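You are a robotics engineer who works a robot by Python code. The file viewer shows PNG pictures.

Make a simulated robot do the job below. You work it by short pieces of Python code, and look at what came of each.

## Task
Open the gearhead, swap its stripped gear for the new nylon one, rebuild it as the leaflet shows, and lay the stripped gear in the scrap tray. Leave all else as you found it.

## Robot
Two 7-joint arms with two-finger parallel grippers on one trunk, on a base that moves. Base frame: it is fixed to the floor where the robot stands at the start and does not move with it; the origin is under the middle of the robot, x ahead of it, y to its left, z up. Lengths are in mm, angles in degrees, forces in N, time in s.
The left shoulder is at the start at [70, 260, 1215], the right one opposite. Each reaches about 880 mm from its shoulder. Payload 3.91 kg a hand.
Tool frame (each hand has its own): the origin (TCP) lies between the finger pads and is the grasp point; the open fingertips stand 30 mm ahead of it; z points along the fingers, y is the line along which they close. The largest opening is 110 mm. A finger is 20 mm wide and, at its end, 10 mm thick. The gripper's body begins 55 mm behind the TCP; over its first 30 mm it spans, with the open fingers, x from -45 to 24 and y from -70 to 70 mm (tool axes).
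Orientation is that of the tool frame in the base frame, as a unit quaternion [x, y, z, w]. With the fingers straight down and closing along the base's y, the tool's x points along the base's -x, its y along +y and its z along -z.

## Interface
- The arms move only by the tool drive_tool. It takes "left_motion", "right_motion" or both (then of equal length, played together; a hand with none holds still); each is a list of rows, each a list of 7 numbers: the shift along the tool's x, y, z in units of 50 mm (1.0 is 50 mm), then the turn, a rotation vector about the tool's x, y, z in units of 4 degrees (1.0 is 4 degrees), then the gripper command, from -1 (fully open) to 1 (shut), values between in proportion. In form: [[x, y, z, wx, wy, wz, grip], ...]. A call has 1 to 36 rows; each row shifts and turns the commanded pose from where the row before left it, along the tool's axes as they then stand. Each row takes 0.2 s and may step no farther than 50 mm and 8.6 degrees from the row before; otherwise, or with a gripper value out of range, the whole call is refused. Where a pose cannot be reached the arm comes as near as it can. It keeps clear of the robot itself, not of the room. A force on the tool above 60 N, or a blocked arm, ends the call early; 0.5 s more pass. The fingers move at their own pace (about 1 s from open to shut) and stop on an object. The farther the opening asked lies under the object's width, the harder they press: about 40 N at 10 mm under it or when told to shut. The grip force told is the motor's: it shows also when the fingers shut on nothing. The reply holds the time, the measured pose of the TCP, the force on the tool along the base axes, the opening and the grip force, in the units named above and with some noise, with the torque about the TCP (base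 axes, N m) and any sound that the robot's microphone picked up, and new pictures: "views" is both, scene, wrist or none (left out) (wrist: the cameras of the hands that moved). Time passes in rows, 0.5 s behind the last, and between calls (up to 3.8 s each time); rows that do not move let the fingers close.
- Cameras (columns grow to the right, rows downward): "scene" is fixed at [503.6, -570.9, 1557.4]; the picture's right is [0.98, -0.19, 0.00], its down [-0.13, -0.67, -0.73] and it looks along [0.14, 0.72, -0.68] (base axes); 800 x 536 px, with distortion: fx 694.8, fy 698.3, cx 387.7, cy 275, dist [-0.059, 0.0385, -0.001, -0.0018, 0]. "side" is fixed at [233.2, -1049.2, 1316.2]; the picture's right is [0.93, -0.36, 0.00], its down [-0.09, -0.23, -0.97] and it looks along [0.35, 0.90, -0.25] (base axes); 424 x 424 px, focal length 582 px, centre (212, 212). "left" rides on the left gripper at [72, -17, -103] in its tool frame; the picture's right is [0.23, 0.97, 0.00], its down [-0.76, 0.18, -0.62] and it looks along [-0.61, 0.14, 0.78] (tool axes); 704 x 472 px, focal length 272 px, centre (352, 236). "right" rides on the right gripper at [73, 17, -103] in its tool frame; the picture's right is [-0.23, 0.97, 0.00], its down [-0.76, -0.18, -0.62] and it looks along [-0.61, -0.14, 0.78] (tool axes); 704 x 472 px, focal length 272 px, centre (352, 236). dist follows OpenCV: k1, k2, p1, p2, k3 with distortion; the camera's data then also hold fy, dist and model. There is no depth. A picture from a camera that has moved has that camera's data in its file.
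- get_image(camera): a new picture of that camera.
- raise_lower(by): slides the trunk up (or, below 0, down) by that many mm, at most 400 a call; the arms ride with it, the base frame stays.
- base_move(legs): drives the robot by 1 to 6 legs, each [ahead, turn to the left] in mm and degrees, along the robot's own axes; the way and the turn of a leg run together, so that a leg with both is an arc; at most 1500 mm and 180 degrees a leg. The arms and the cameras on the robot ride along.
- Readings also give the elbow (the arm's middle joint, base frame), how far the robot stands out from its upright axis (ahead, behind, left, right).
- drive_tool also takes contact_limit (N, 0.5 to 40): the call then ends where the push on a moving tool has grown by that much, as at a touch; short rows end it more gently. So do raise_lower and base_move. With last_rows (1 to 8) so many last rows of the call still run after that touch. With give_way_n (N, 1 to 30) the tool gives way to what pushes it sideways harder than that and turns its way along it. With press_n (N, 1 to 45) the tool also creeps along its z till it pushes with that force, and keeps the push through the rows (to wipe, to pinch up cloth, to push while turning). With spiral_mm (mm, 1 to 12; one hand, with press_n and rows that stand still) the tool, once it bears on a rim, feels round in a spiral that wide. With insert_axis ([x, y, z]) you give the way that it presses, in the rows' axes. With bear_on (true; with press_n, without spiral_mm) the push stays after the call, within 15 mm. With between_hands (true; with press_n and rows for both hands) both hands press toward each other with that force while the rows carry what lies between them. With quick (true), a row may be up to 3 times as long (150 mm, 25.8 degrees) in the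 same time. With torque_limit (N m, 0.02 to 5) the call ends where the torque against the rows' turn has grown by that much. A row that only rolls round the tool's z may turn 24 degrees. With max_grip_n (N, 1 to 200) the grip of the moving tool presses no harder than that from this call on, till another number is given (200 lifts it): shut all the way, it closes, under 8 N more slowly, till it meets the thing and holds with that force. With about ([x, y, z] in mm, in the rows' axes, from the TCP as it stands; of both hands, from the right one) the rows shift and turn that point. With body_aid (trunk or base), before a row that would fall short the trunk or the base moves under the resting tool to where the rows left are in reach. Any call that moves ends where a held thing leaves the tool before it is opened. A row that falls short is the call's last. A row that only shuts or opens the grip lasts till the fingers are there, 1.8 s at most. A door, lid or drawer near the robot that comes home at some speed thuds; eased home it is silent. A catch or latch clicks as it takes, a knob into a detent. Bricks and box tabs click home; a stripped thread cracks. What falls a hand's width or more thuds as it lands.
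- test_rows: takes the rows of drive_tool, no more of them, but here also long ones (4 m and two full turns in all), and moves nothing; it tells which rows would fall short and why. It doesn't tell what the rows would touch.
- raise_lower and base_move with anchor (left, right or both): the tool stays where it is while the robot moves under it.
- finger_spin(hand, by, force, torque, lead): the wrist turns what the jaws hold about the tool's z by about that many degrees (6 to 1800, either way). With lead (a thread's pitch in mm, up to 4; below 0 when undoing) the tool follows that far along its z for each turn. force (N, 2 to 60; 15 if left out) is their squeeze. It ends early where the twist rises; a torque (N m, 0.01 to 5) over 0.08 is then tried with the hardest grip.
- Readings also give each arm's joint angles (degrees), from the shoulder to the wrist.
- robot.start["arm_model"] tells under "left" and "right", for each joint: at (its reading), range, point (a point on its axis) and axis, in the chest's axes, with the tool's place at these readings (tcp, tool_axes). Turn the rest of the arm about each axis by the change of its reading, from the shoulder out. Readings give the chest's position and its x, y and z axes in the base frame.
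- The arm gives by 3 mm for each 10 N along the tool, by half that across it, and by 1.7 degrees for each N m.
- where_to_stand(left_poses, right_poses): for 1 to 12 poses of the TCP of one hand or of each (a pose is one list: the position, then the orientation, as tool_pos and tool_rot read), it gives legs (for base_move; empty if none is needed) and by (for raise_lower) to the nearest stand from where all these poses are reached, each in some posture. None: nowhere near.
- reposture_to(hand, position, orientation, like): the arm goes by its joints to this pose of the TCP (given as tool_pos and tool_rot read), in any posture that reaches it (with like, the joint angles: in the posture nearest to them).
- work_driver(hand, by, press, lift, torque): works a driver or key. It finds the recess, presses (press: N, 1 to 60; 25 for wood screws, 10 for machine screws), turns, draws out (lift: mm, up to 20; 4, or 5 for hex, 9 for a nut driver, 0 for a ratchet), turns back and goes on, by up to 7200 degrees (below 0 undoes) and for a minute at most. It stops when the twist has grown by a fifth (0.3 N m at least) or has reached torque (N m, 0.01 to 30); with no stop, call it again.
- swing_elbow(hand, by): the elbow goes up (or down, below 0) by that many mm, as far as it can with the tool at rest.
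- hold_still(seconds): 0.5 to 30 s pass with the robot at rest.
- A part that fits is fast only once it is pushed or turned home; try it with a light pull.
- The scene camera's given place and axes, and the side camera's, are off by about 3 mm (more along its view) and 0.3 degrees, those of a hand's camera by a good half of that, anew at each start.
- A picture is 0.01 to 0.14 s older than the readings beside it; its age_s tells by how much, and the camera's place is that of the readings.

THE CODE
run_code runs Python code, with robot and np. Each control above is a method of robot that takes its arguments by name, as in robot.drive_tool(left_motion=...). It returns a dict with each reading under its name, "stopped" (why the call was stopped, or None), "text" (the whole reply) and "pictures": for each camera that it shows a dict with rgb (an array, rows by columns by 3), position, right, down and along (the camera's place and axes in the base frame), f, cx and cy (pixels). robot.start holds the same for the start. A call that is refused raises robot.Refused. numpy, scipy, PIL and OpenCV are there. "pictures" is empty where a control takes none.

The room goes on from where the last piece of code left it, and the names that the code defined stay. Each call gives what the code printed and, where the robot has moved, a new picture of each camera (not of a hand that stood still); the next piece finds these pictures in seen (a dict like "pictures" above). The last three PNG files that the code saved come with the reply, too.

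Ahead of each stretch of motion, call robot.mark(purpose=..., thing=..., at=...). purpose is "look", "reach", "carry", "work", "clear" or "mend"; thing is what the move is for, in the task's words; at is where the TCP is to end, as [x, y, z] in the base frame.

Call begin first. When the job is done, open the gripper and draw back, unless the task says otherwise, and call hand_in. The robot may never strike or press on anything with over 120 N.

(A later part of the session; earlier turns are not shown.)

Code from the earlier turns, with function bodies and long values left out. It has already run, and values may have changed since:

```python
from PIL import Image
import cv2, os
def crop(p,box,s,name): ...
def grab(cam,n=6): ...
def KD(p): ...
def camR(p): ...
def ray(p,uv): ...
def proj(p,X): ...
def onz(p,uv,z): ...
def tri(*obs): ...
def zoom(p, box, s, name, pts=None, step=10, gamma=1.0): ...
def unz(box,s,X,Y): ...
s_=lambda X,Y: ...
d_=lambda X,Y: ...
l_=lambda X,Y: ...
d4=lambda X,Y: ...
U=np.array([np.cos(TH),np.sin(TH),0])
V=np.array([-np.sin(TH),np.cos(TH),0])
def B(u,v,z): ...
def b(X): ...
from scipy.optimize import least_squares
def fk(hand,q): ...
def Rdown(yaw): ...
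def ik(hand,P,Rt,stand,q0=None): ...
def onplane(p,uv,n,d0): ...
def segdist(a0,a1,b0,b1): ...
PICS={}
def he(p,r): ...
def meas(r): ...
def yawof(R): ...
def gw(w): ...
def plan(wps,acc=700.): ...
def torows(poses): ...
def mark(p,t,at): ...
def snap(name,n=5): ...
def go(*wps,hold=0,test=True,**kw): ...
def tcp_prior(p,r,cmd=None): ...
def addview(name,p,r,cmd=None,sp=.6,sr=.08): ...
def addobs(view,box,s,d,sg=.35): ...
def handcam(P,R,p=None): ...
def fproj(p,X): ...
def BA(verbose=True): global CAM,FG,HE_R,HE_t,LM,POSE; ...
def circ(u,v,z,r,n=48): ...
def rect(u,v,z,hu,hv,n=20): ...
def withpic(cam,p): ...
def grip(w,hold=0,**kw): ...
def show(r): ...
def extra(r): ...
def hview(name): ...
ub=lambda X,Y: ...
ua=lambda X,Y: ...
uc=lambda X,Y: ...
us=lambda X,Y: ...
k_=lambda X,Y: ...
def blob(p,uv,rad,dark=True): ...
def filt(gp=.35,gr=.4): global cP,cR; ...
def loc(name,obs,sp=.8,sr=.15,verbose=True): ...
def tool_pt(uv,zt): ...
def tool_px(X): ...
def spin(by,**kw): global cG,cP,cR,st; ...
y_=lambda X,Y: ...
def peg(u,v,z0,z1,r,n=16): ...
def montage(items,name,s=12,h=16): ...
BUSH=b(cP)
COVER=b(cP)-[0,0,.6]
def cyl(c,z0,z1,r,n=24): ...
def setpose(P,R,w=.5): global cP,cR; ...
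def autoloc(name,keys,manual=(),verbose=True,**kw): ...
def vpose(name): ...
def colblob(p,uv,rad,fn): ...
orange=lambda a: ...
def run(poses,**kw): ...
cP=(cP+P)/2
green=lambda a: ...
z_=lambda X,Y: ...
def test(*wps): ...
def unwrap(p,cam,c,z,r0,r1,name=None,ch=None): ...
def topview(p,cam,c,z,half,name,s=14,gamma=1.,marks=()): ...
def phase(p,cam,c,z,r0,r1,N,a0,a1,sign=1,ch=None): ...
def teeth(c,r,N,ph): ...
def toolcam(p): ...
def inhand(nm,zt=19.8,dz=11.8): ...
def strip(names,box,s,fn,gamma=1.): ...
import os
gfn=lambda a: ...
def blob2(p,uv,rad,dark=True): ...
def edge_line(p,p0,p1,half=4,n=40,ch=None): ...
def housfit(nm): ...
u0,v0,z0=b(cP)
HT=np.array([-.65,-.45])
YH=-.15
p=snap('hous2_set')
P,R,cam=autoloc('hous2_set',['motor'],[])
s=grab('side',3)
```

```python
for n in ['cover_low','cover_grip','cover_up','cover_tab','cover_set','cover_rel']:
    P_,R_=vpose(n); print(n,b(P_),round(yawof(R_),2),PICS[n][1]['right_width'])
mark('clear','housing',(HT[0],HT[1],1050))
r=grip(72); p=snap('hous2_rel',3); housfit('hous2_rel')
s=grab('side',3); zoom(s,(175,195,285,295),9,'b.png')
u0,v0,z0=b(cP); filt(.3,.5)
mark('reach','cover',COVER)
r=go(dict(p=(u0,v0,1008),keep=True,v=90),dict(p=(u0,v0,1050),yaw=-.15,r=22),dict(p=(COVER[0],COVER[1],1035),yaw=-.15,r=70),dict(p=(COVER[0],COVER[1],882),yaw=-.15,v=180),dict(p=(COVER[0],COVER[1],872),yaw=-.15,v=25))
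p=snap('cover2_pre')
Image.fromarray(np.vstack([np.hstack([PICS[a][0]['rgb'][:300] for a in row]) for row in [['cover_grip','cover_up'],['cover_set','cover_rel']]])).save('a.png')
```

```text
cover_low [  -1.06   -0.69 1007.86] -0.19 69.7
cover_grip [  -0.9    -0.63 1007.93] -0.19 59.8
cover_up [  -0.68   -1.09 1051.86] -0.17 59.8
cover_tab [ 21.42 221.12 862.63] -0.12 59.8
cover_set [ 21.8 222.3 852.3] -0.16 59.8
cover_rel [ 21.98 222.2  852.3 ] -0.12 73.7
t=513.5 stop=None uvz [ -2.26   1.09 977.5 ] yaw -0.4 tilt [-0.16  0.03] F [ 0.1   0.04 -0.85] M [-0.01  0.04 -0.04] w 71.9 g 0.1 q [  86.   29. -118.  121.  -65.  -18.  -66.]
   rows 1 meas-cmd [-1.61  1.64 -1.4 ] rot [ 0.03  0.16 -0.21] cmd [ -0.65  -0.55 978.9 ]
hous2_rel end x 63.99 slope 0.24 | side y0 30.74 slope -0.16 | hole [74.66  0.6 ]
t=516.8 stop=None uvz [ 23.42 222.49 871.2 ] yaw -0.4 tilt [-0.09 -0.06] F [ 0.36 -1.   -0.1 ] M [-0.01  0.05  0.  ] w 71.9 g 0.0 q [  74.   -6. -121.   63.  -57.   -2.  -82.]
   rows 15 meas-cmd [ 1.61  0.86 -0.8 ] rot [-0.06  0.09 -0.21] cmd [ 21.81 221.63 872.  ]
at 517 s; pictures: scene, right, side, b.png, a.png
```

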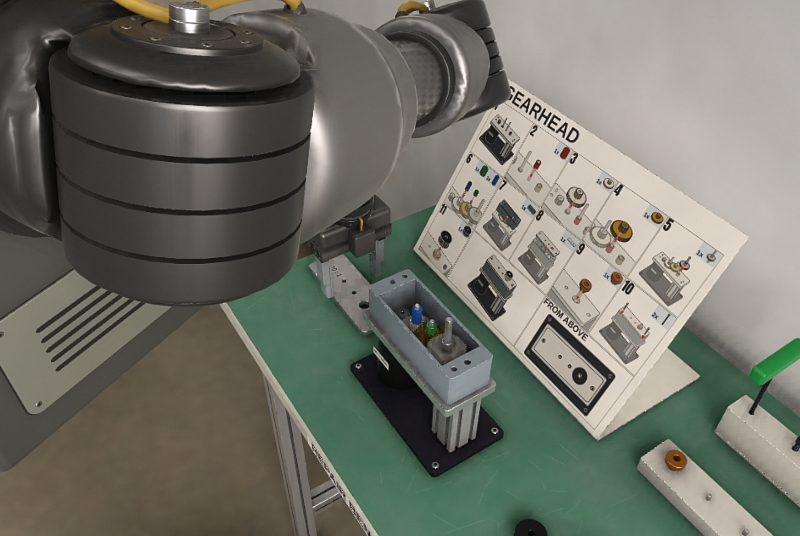

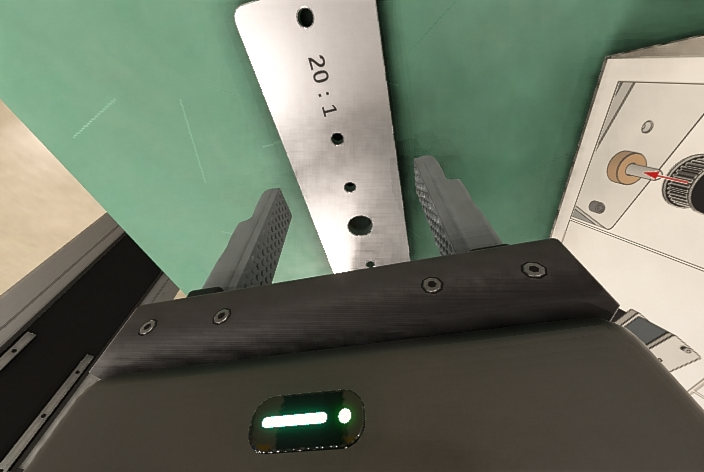

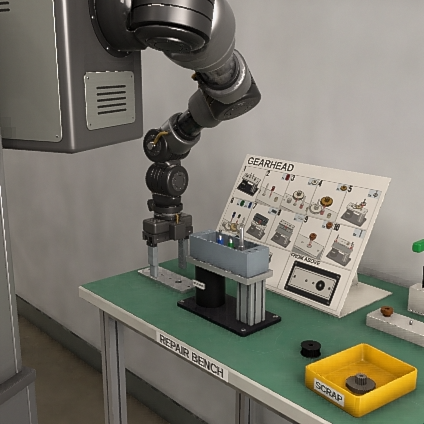

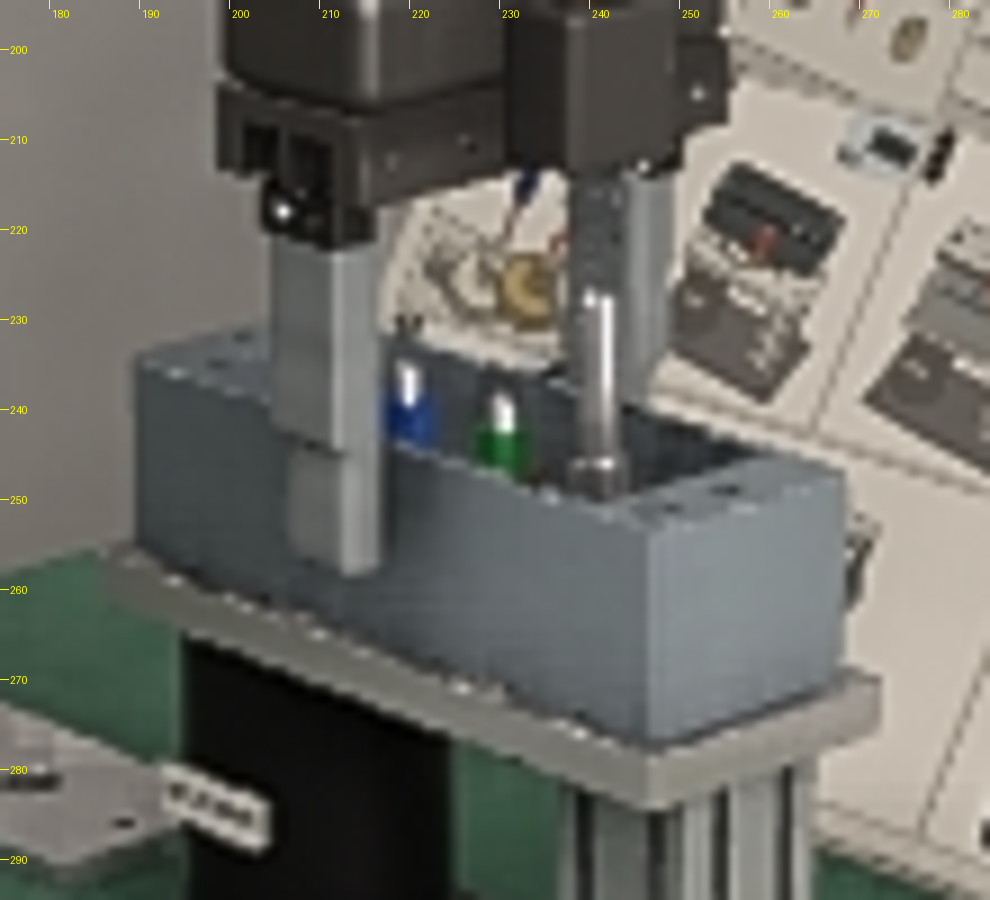

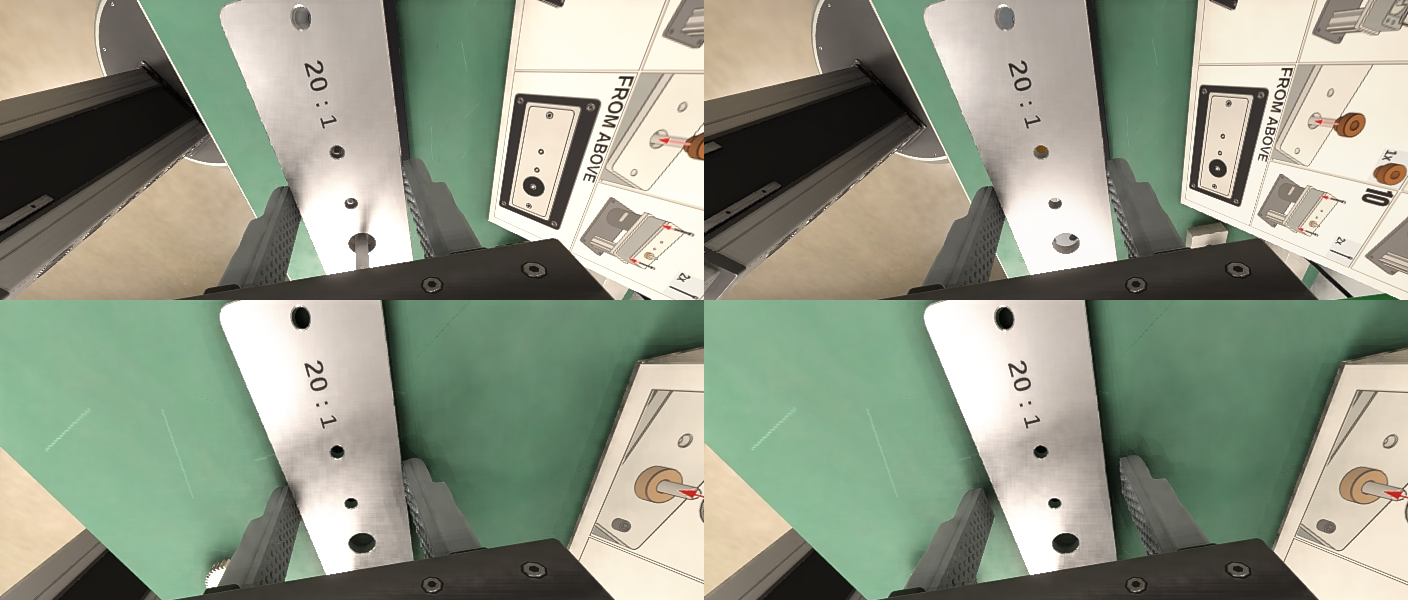

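```python
def covholes(nm,guess):
    p=PICS[nm][0]; return [blob2(p,g,rd) for g,rd in guess]
Gheld=[((300.5,17),15),((337,152),10),((351,203),9),((362,243),16)]
qr=covholes('cover_rel',Gheld); Pr,Rr=vpose('cover_rel'); camr=handcam(Pr,Rr,PICS['cover_rel'][0]); Xr=np.array([b(onz(camr,q,825.8)) for q in qr])
qn=covholes('cover2_pre',[((305,17),13),((337,139),9),((350,187),8),((360,225),14)]); P,R=vpose('cover2_pre'); cam=handcam(P,R,PICS['cover2_pre'][0]); Xn=np.array([b(onz(cam,q,825.8)) for q in qn])
print(Xr,Xn,b(P),yawof(R)); print([tool_pt(q,26.5) for q in qr])
tg=b(Pr)+(Xn-Xr)[1:].mean(0); print(tg)
setpose(cP+.7*(P-cP),R)
r=go(dict(p=(tg[0],tg[1],860),yaw=-.15,v=50),dict(p=(tg[0],tg[1],852.2),yaw=-.15,v=20),contact_limit=4)
p=snap('cover2_low'); print([tool_pt(q,26.5) for q in covholes('cover2_low',Gheld)])
s=grab('side',3); zoom(s,(120,235,220,305),10,'b.png')
```

```text
[[ 21.7  297.93 825.8 ]
 [ 21.61 245.5  825.8 ]
 [ 21.53 215.45 825.8 ]
 [ 21.56 185.61 825.8 ]] [[ 21.99 298.   825.8 ]
 [ 21.73 245.23 825.8 ]
 [ 21.5  215.04 825.8 ]
 [ 21.51 184.89 825.8 ]] [ 22.5  222.01 871.24] -0.2951788188213548
[array([75.59, -0.3 , 26.5 ]), array([23.22, -0.32, 26.5 ]), array([-6.89, -0.36, 26.5 ]), array([-36.87,  -0.29,  26.5 ])]
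[ 22.   221.73 852.3 ]
t=518.3 stop=None uvz [ 22.22 221.89 853.  ] yaw -0.4 tilt [-0.16  0.03] F [ 0.1  -0.57 -0.7 ] M [-0.02 -0.    0.  ] w 71.9 g 0.1 q [  72.   -7. -122.   60.  -55.   -2.  -84.]
   rows 4 meas-cmd [0.22 0.15 0.8 ] rot [ 0.03  0.16 -0.21] cmd [ 22.   221.73 852.2 ]
[array([77.04, -0.66, 26.5 ]), array([24.21, -0.65, 26.5 ]), array([-6.05, -0.59, 26.5 ]), array([-36.24,  -0.49,  26.5 ])]
at 518 s; pictures: scene, right, side, b.png
```

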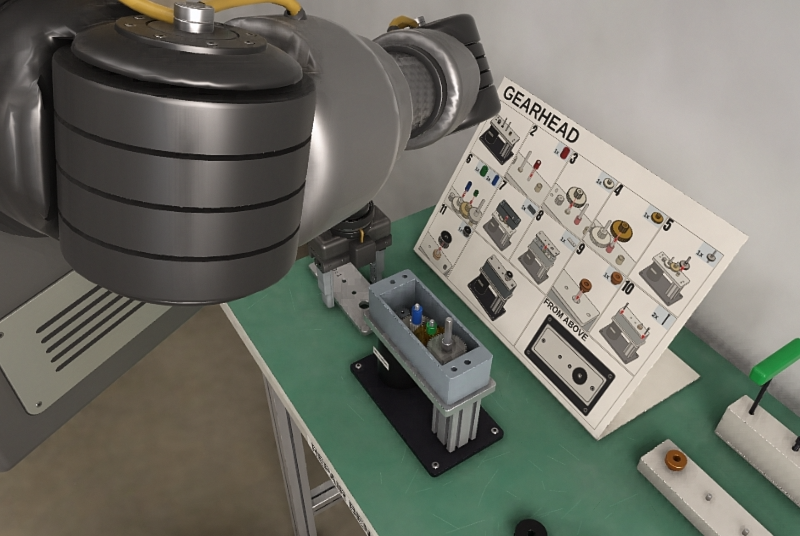

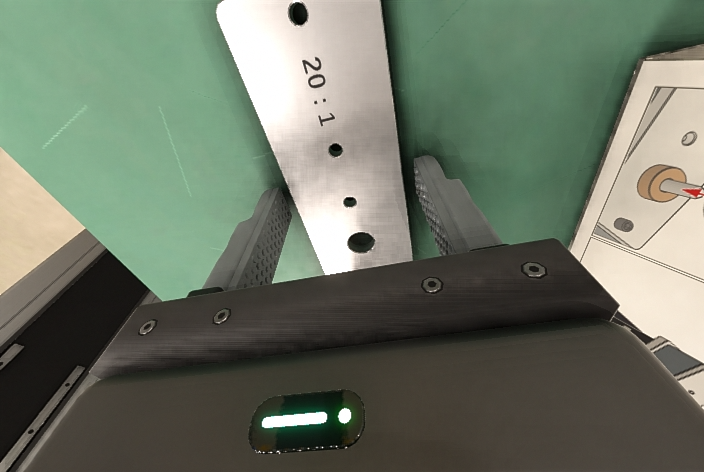

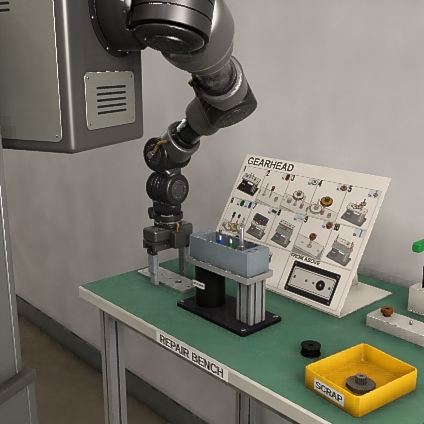

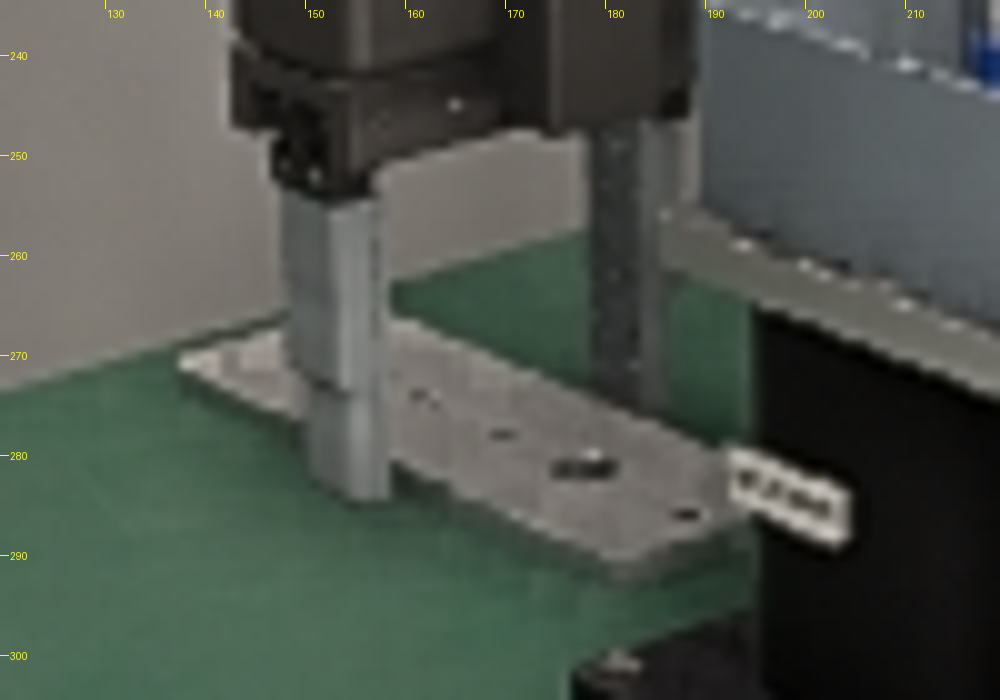

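```python
r=grip(0,max_grip_n=200)
p=snap('cover2_grip')
Gh2=[((298,13),15),((335,150),10),((350,202),9),((361,242),16)]
def covpose(nm,G,idx=(0,1,2,3)):
    q=covholes(nm,G); xs=np.array([75.59,23.22,-6.89,-36.87])-0.0; ref=covholes('cover_set',Gheld)
    T0=np.array([tool_pt(a,26.5) for a in ref])
    def f(x):
        c,s=np.cos(np.radians(x[3])),np.sin(np.radians(x[3])); T=np.c_[T0[:,0]*c-T0[:,1]*s+x[0],T0[:,0]*s+T0[:,1]*c+x[1],T0[:,2]+x[2]]
        return (tool_px(T)-np.array(q))[list(idx)].ravel()
    s=least_squares(f,np.zeros(4)); print(nm,'dx dy dz rot',s.x,'res',np.round(s.fun,1)); return s.x,T0
xc,T0=covpose('cover2_grip',Gh2); print(T0)
_=covpose('cover_rel',Gheld); _=covpose('cover_tab',Gheld)
```

```text
t=519.4 stop=None uvz [ 21.81 221.94 852.8 ] yaw -0.1 tilt [ 0.29 -0.22] F [ 0.16 -0.09  0.69] M [ 0.08 -0.09  0.08] w 59.7 g 39.6 q [  72.   -8. -123.   59.  -55.   -2.  -84.]
   rows 1 meas-cmd [-0.19  0.21  0.6 ] rot [-0.22 -0.29  0.04] cmd [ 22.   221.73 852.2 ]
cover2_grip dx dy dz rot [ 0.92 -0.02 -0.88 -0.01] res [-0.   0.   0.1 -0.1 -0.  -0.  -0.   0.1]
[[ 75.65  -0.09  26.5 ]
 [ 23.15  -0.1   26.5 ]
 [ -7.    -0.14  26.5 ]
 [-36.79  -0.03  26.5 ]]
cover_rel dx dy dz rot [-0.04 -0.25  0.14  0.02] res [-0.  -0.   0.   0.1  0.   0.1 -0.  -0.2]
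cover_tab dx dy dz rot [-0.01 -0.04  0.1   0.02] res [-0.  -0.   0.   0.  -0.  -0.1  0.   0.1]
at 519 s; pictures: scene, right, side
```

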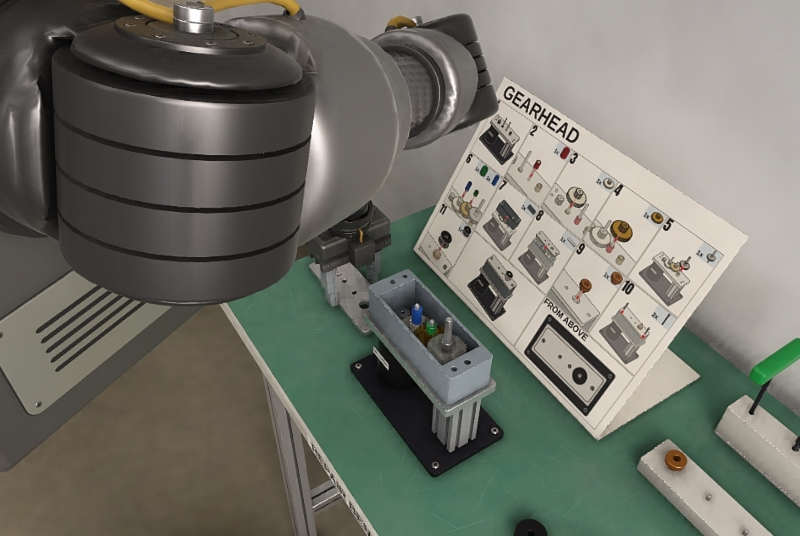

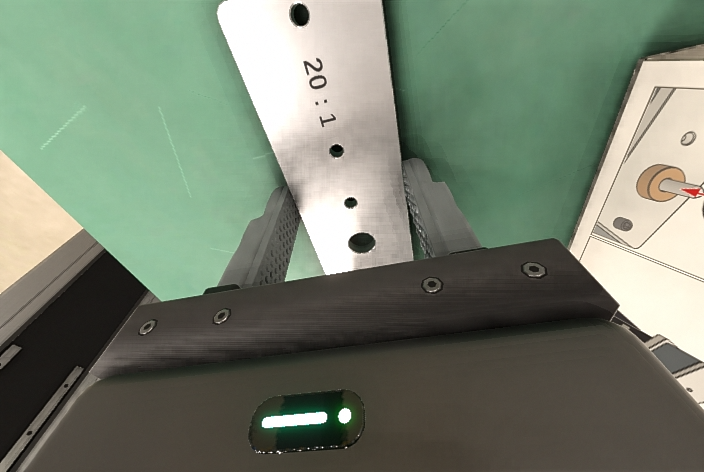

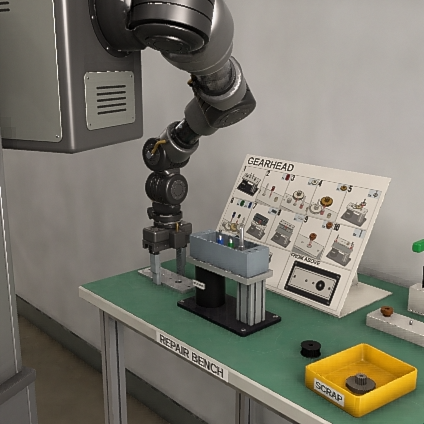

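```python
bx5=(270,30)
REFC={}
REFC['hous2_up']=autoloc('hous2_up',['motor'],[('pA',unz(bx5,5,348,566),.3),('pB',unz(bx5,5,409,805),.4),('shaft2',unz(bx5,5,467,1147),.6)])
REFC['hous2_dow']=autoloc('hous2_dow',['motor'],[('pA',unz(bx5,5,327,689),.3),('pB',unz(bx5,5,402,958),.4)])
def gray(p):
    g=cv2.cvtColor(p['rgb'],cv2.COLOR_RGB2GRAY).astype(np.float32); m=cv2.GaussianBlur(g,(0,0),8); s=np.sqrt(cv2.GaussianBlur((g-m)**2,(0,0),8))+6
    return np.clip(128+45*(g-m)/s,0,255).astype(np.uint8)
def track(pa,qa,pb,qb0):
    qb,ok,err=cv2.calcOpticalFlowPyrLK(gray(pa),gray(pb),qa.astype(np.float32).reshape(-1,1,2),qb0.astype(np.float32).reshape(-1,1,2).copy(),winSize=(15,15),maxLevel=1,flags=cv2.OPTFLOW_USE_INITIAL_FLOW,criteria=(3,50,.001))
    return qb.reshape(-1,2),(ok.ravel()>0)&(err.ravel()<22)
pa=PICS['hous2_up'][0]; ca=REFC['hous2_up'][2]; pb=PICS['hous2_dow'][0]; cb=REFC['hous2_dow'][2]
mask=np.zeros((472,704),np.uint8); cv2.fillPoly(mask,[np.array([(495,8),(695,8),(695,275),(560,228),(480,212)])],255)
qa=cv2.goodFeaturesToTrack(gray(pa),150,.05,7,mask=mask).reshape(-1,2)
def onleaf(cam,q):
    o,d=ray(cam,q); ob=b(o); db=np.array([d@U,d@V,d[2]]); t=(146+.57*(ob[2]-822)-ob[0])/(db[0]-.57*db[2]); return o+d*t
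X0=np.array([onleaf(ca,q) for q in qa]); qb,ok=track(pa,qa,pb,fproj(cb,X0))
def tri2(cams,qs):
    A=np.zeros((3,3));r_=np.zeros(3)
    for c,q in zip(cams,qs):
        o,d=ray(c,q); d=d/np.linalg.norm(d); M=np.eye(3)-np.outer(d,d); A+=M; r_+=M@o
    return np.linalg.solve(A,r_)
X=np.array([tri2([ca,cb],[a_,b_]) for a_,b_ in zip(qa,qb)]); e=np.linalg.norm(fproj(ca,X)-qa,axis=1)
ok&=(e<.4)&(np.linalg.norm(X-X0,axis=1)<15)&(qb[:,0]<696)&(qb[:,1]<228+(qb[:,0]-560)*.3)
print(ok.sum(),len(ok),np.median(e),np.median(np.linalg.norm(X-X0,axis=1)))
LEAF=(pa,qa[ok],X[ok],pb,qb[ok])
def leafloc(name,extra_obs=(),verbose=True):
    p,r,_,_=PICS[name]; P,R=tcp_prior(p,r); cam=handcam(P,R,p); pa,qa,X,pb,qb=LEAF
    src,qs=(pa,qa) if b(P)[2]>1003 else (pb,qb)
    q,ok=track(src,qs,p,fproj(cam,X))
    for it in range(3):
        P,R,cam=loc(name,[(x,u_,.8) for x,u_ in zip(X[ok],q[ok])]+list(extra_obs),verbose=False,sr=.12)
        e=np.linalg.norm(fproj(cam,X)-q,axis=1); ok&=e<max(.5,2.2*np.median(e[ok]))
    if verbose: print(name,'leafloc',b(P),'yaw %.2f'%yawof(R),'tilt',np.degrees([R[:,2]@U,R[:,2]@V]),'n',ok.sum(),'rms %.2f'%np.sqrt((e[ok]**2).mean()),'prior',b(tcp_prior(p,r)[0]))
    return P,R,cam
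for n in ['cover_grip','cover_low','hous2_up','hous2_dow','hous2_set','green2_pin','green2_set','br2_pin2','blue2_pin']: leafloc(n)
```

```text
loc [  -0.61    0.21 1020.29] yaw -0.34 tilt [-0.15  0.11] prior [  -0.64   -0.11 1020.47] res [-0.  -0.4  0.4 -0.1 -0.3  0.3 -0.2  0.4]
loc [ -0.16  -0.76 987.17] yaw 0.17 tilt [-0.13  0.09] prior [  0.72   0.12 986.93] res [ 0.3 -0.1 -0.3  0.1 -0.5  0.4]
29 90 0.3534026959741787 4.579481960256335
cover_grip leafloc [  -0.68   -1.02 1007.11] yaw -0.18 tilt [ 0.27 -0.05] n 29 rms 0.16 prior [  -0.9    -0.63 1007.93]
cover_low leafloc [  -0.66   -1.11 1007.25] yaw -0.17 tilt [ 0.17 -0.04] n 29 rms 0.16 prior [  -1.06   -0.69 1007.86]
hous2_up leafloc [  -0.53    0.16 1020.28] yaw -0.31 tilt [-0.15  0.14] n 29 rms 0.10 prior [  -0.64   -0.11 1020.47]
hous2_dow leafloc [ -0.14  -0.61 987.06] yaw 0.08 tilt [-0.13  0.05] n 29 rms 0.12 prior [  0.72   0.12 986.93]
hous2_set leafloc [ -0.86  -0.77 978.58] yaw -0.10 tilt [-0.01  0.06] n 26 rms 0.21 prior [ -1.74  -1.09 978.5 ]
green2_pin leafloc [   0.02   -7.36 1018.64] yaw 0.06 tilt [0.03 0.02] n 28 rms 0.16 prior [   0.09   -7.05 1018.93]
green2_set leafloc [ -0.87  -6.92 995.24] yaw 0.05 tilt [0.05 0.  ] n 27 rms 0.15 prior [ -1.06  -7.06 995.1 ]
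br2_pin2 leafloc [  -0.51   -7.79 1020.88] yaw -4.05 tilt [-0.02  0.13] n 27 rms 0.36 prior [   0.13   -7.77 1020.73]
blue2_pin leafloc [  -0.63   20.99 1017.82] yaw 0.06 tilt [-0.08  0.04] n 27 rms 0.39 prior [  -0.76   21.31 1017.64]
at 519 s; pictures: none, as the robot has not moved
```

```python
u0,v0,z0=b(cP); CT=np.array([-.55,-1.85]); YC=-.2
mark('carry','cover',(CT[0],CT[1],1007))
r=go(dict(p=(u0,v0,z0+15),keep=True,v=60),dict(p=(u0,v0,1062),yaw=YC,r=45,v=190),dict(p=(CT[0],CT[1],1066),yaw=YC,r=10,v=190),dict(p=(CT[0],CT[1],1048),yaw=YC,v=50),dict(p=(CT[0],CT[1],1026),yaw=YC,v=40),dict(p=(CT[0],CT[1],1015.5),yaw=YC,v=20),hold=1)
p=snap('cover2_up')
P,R,cam=leafloc('cover2_up')
zoom(p,(270,110,430,280),6,'a.png',pts=np.vstack([fproj(cam,LM[k]) for k in ['pA','pB','shaft2']]))
s=grab('side',3); zoom(s,(175,195,285,295),9,'b.png')
```

```text
t=523.7 stop=None uvz [  -0.22   -2.49 1015.1 ] yaw -0.1 tilt [ 0.29 -0.22] F [ 0.74  0.25 -1.5 ] M [0.01 0.04 0.02] w 59.7 g 39.9 q [  91.   29. -117.  126.  -68.  -14.  -62.]
   rows 21 meas-cmd [ 0.33 -0.64 -0.4 ] rot [-0.22 -0.29  0.09] cmd [  -0.55   -1.85 1015.5 ]
cover2_up leafloc [   0.03   -2.29 1015.35] yaw -0.12 tilt [ 0.35 -0.23] n 29 rms 0.13 prior [  -0.61   -2.34 1015.27]
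at 524 s; pictures: scene, right, side, a.png, b.png
```

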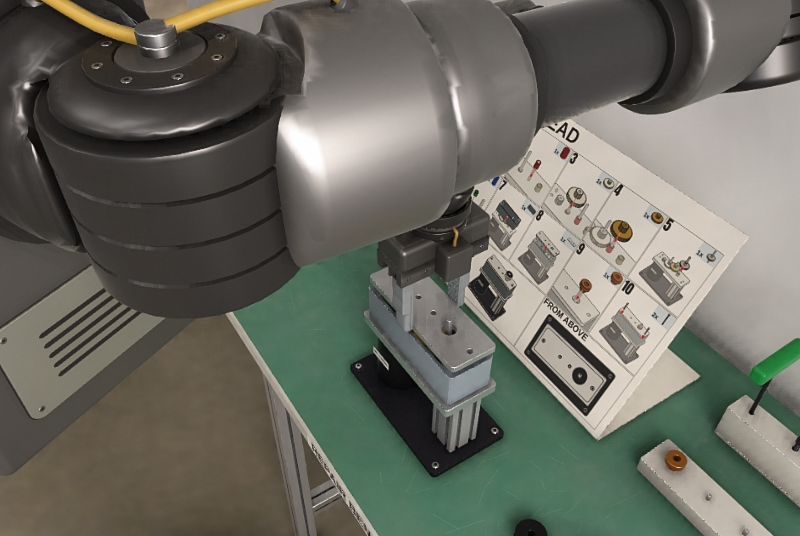

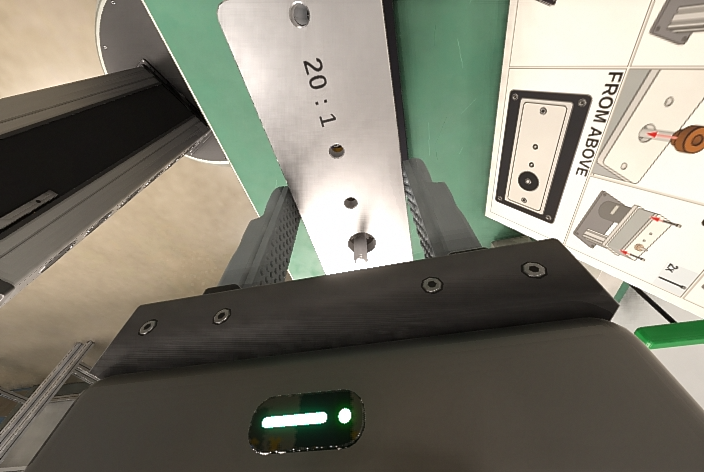

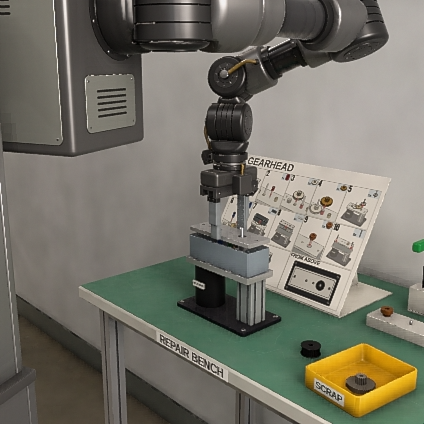

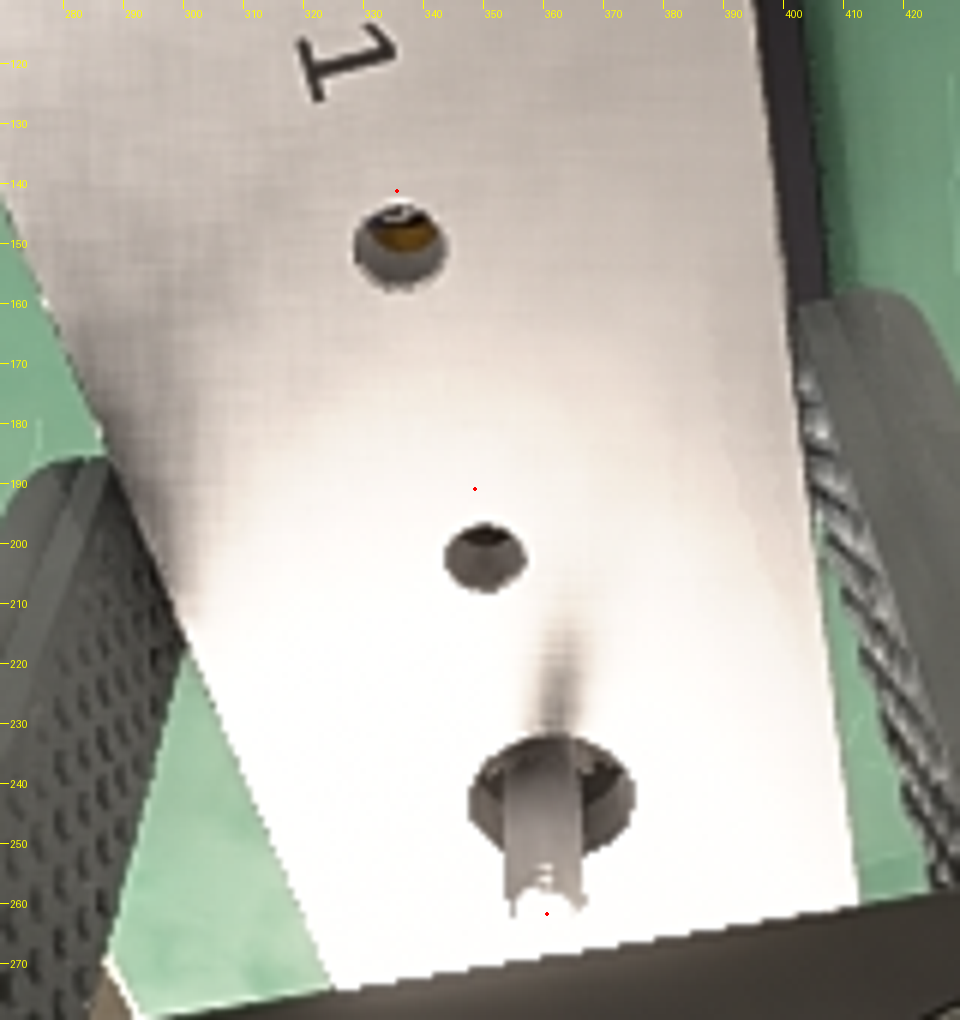

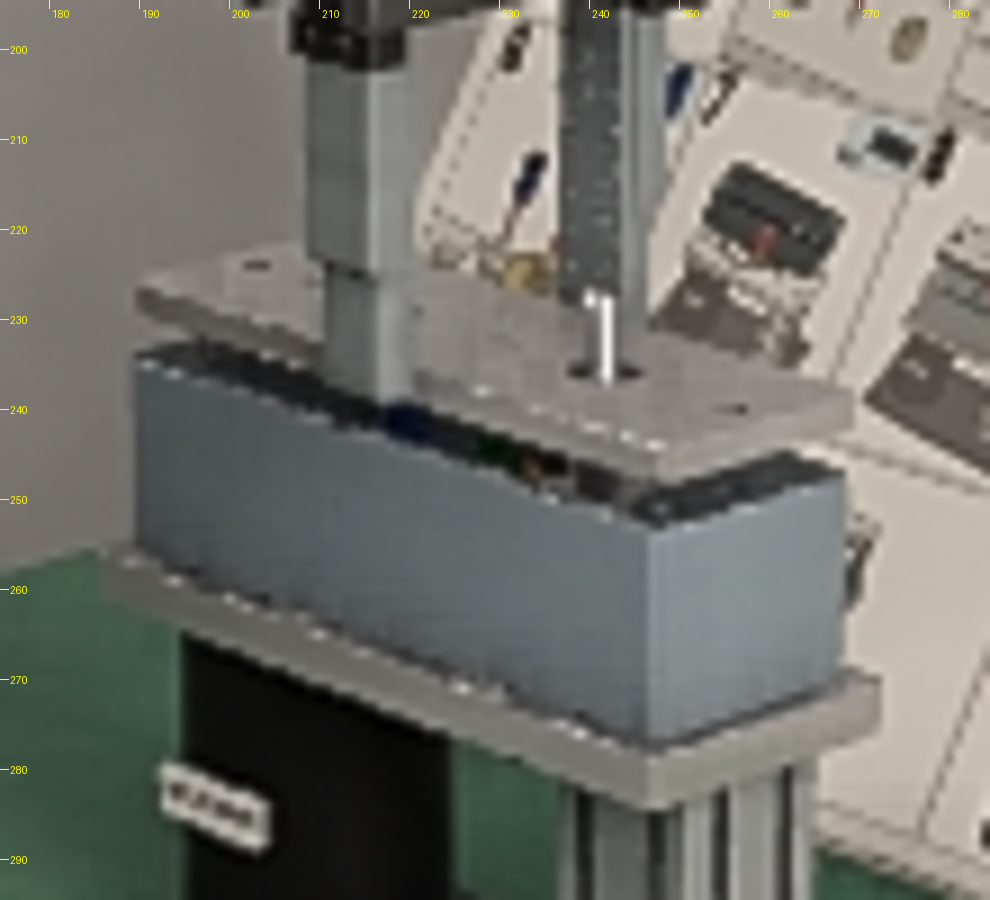

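```python
setpose(cP+.7*(P-cP),R,.7); z0=b(cP)[2]
r=go(dict(p=(CT[0],CT[1],z0-1.5),yaw=YC,v=6),dict(p=(CT[0],CT[1],1002),yaw=YC,v=9),contact_limit=4.5)
p=snap('cover2_set')
P,R,cam=leafloc('cover2_set')
strip(['cover2_set','cover_grip'],(280,110,420,280),6,'a.png'); os.remove('t.png')
s=grab('side',3); zoom(s,(175,195,285,295),9,'b.png')
```

```text
t=526.0 stop=stopped in row 9 (right hand): the force on the tool changed by as much as was asked; the commanded pose now lies on the row's line, as far along as the tool got uvz [   0.49   -0.4  1006.7 ] yaw -0.1 tilt [-0.25 -0.03] F [-0.53  0.85 -1.2 ] M [-0.    0.02  0.01] w 59.7 g 40.2 q [  90.   29. -117.  124.  -67.  -15.  -64.]
   rows 9 meas-cmd [1.04 1.45 4.7 ] rot [-0.03  0.25  0.09] cmd [  -0.55   -1.85 1006.7 ]
   TEXT ["stopped in row 9 (right hand): the force on the tool changed by as much as was asked; the commanded pose now lies on the row's line, as far along as the tool got"]
cover2_set leafloc [  -0.15   -1.82 1006.42] yaw -0.19 tilt [-0.21 -0.05] n 29 rms 0.12 prior [   0.21   -0.75 1006.47]
at 526 s; pictures: scene, right, side, a.png, b.png
```

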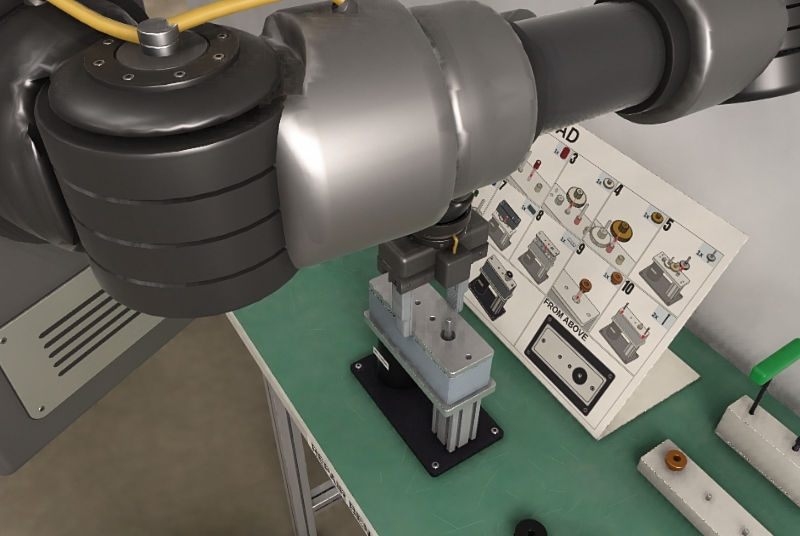

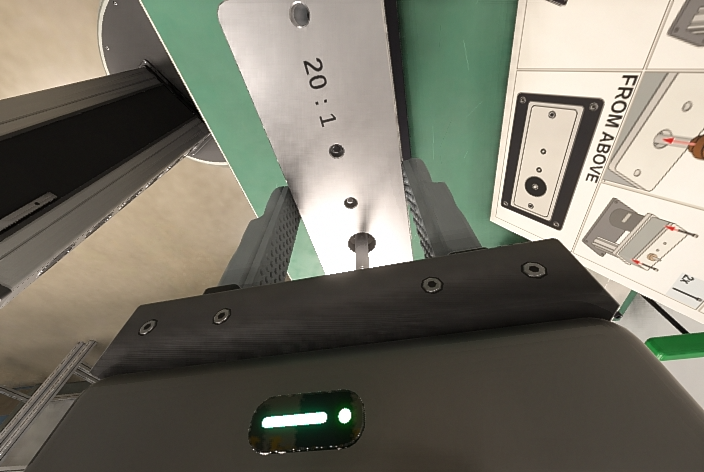

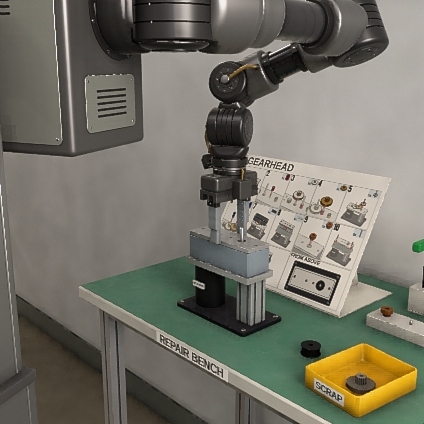

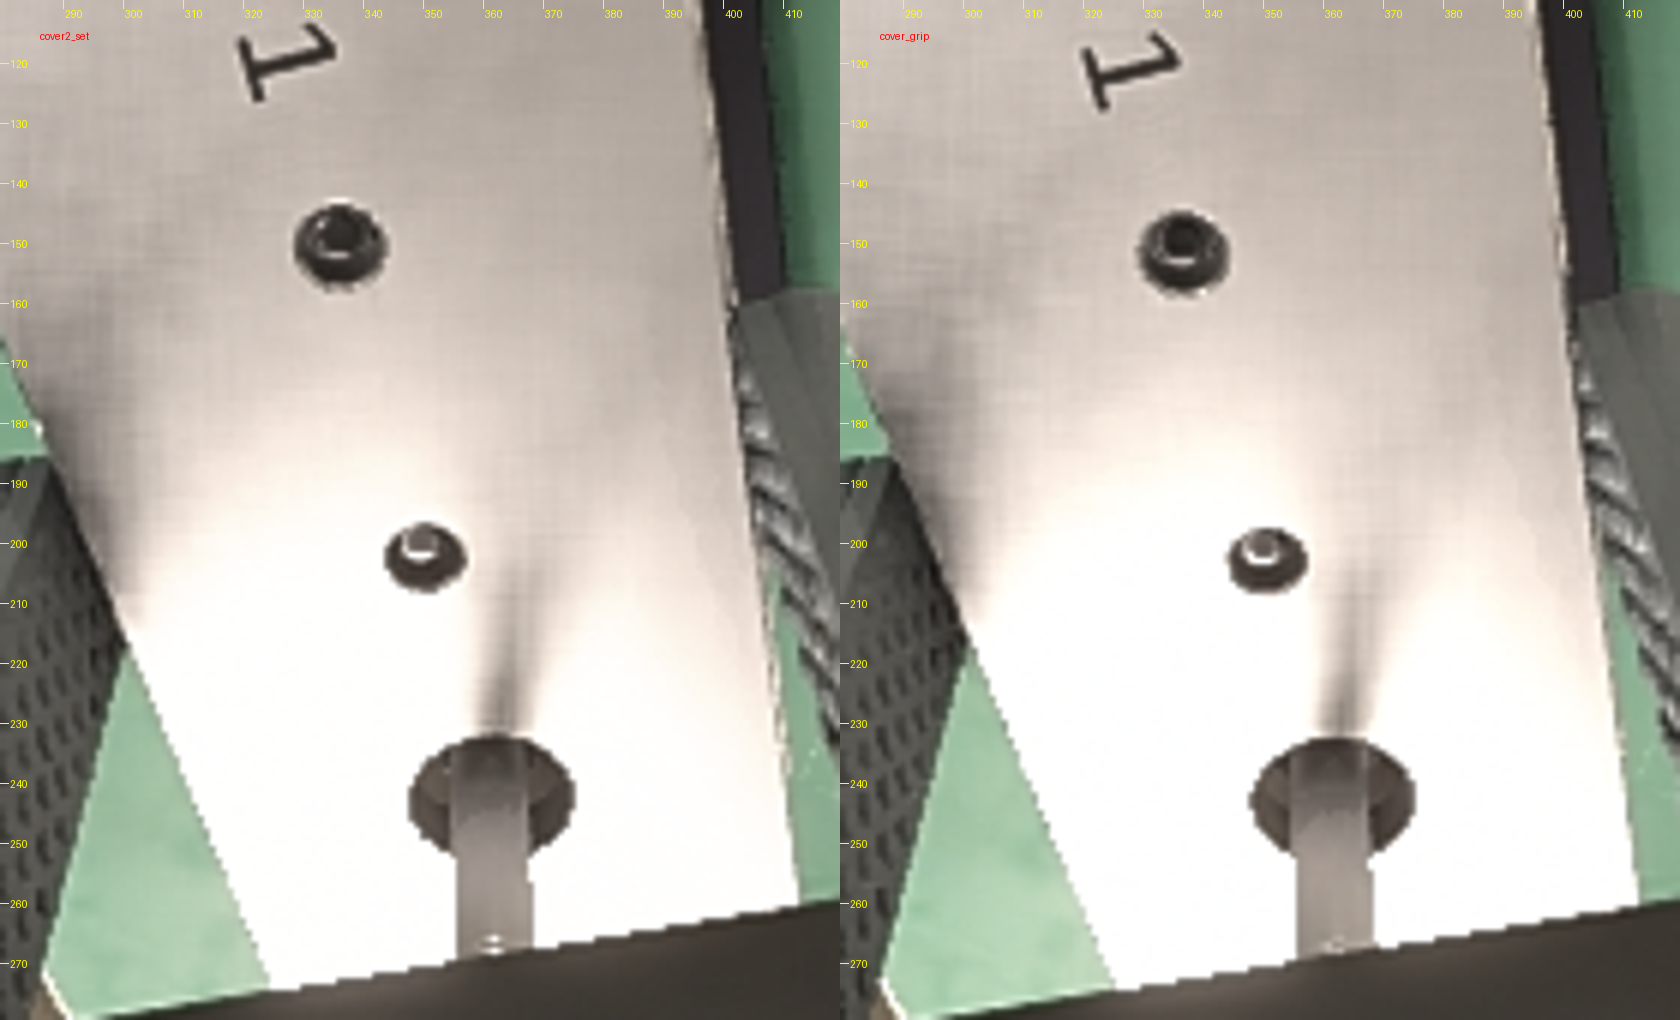

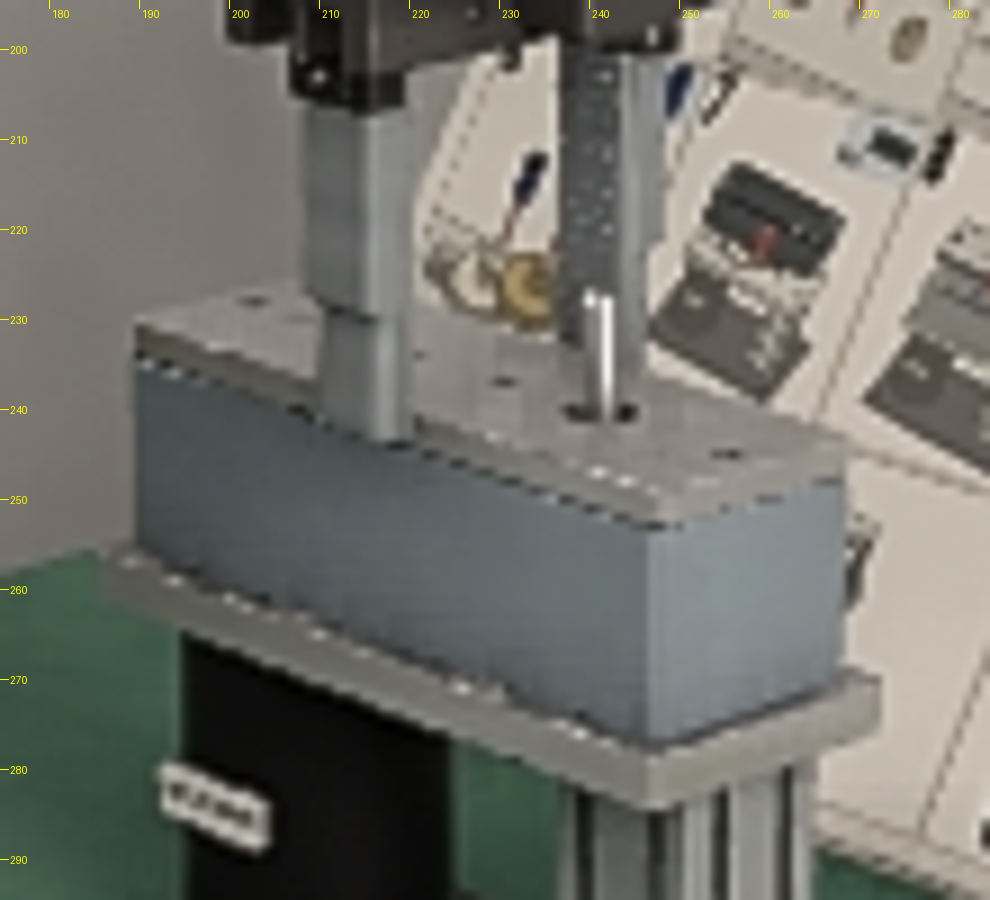

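```python
for n in ['bush_low','bush_grip','bush_up1','bush_peg','bush_set','bush_rel']:
    P_,R_=vpose(n); print(n,b(P_),round(yawof(R_),2),PICS[n][1]['right_width'])
mark('clear','cover',(CT[0],CT[1],1060))
r=grip(72); p=snap('cover2_rel',3); zoom(p,(200,0,450,280),3,'c.png')
u0,v0,z0=b(cP); filt(.2,.5)
mark('reach','bronze bush',BUSH)
r=go(dict(p=(u0,v0,1025),keep=True,v=80),dict(p=(u0,v0,1070),yaw=0,r=20),dict(p=(BUSH[0],BUSH[1]-8,1040),yaw=15,r=60,w=36),dict(p=(BUSH[0],BUSH[1],912),yaw=15,v=170),dict(p=(BUSH[0],BUSH[1],902),yaw=15,v=25))
p=snap('bush2_pre')
strip(['bush2_pre','bush_rel','bush_set'],(285,100,415,250),4,'a.png'); 
strip(['bush_low','bush_grip','bush_up1'],(285,100,415,250),4,'b.png'); os.remove('t.png')
```

```text
bush_low [  -0.6   -37.23 1013.64] -0.0 35.6
bush_grip [  -0.72  -38.23 1013.24] -0.07 22.9
bush_up1 [   0.3   -37.98 1023.  ] -0.08 22.9
bush_peg [ 184.29 -249.57  909.04] 14.94 22.9
bush_set [ 183.24 -250.81  880.77] 14.95 22.9
bush_rel [ 183.2  -250.9   880.47] 14.94 33.5
t=526.6 stop=None uvz [  -0.69   -1.23 1007.3 ] yaw -0.1 tilt [-0.16  0.03] F [-0.58 -0.19 -0.67] M [-0.01  0.   -0.03] w 72.1 g 0.1 q [  90.   29. -117.  124.  -67.  -15.  -64.]
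   rows 1 meas-cmd [-0.14  0.62  0.6 ] rot [0.03 0.16 0.09] cmd [  -0.55   -1.85 1006.7 ]
t=530.4 stop=None uvz [ 185.17 -251.55  900.2 ] yaw 14.9 tilt [-0.15  0.17] F [-0.08  0.35  0.4 ] M [ 0.04 -0.03 -0.01] w 35.8 g 0.1 q [  79.   57. -123.   82.  -48.   -0. -144.]
   rows 17 meas-cmd [ 1.87 -0.35 -1.8 ] rot [ 0.17  0.15 -0.15] cmd [ 183.3  -251.19  902.  ]
at 530 s; pictures: scene, right, side, c.png, a.png, b.png
```

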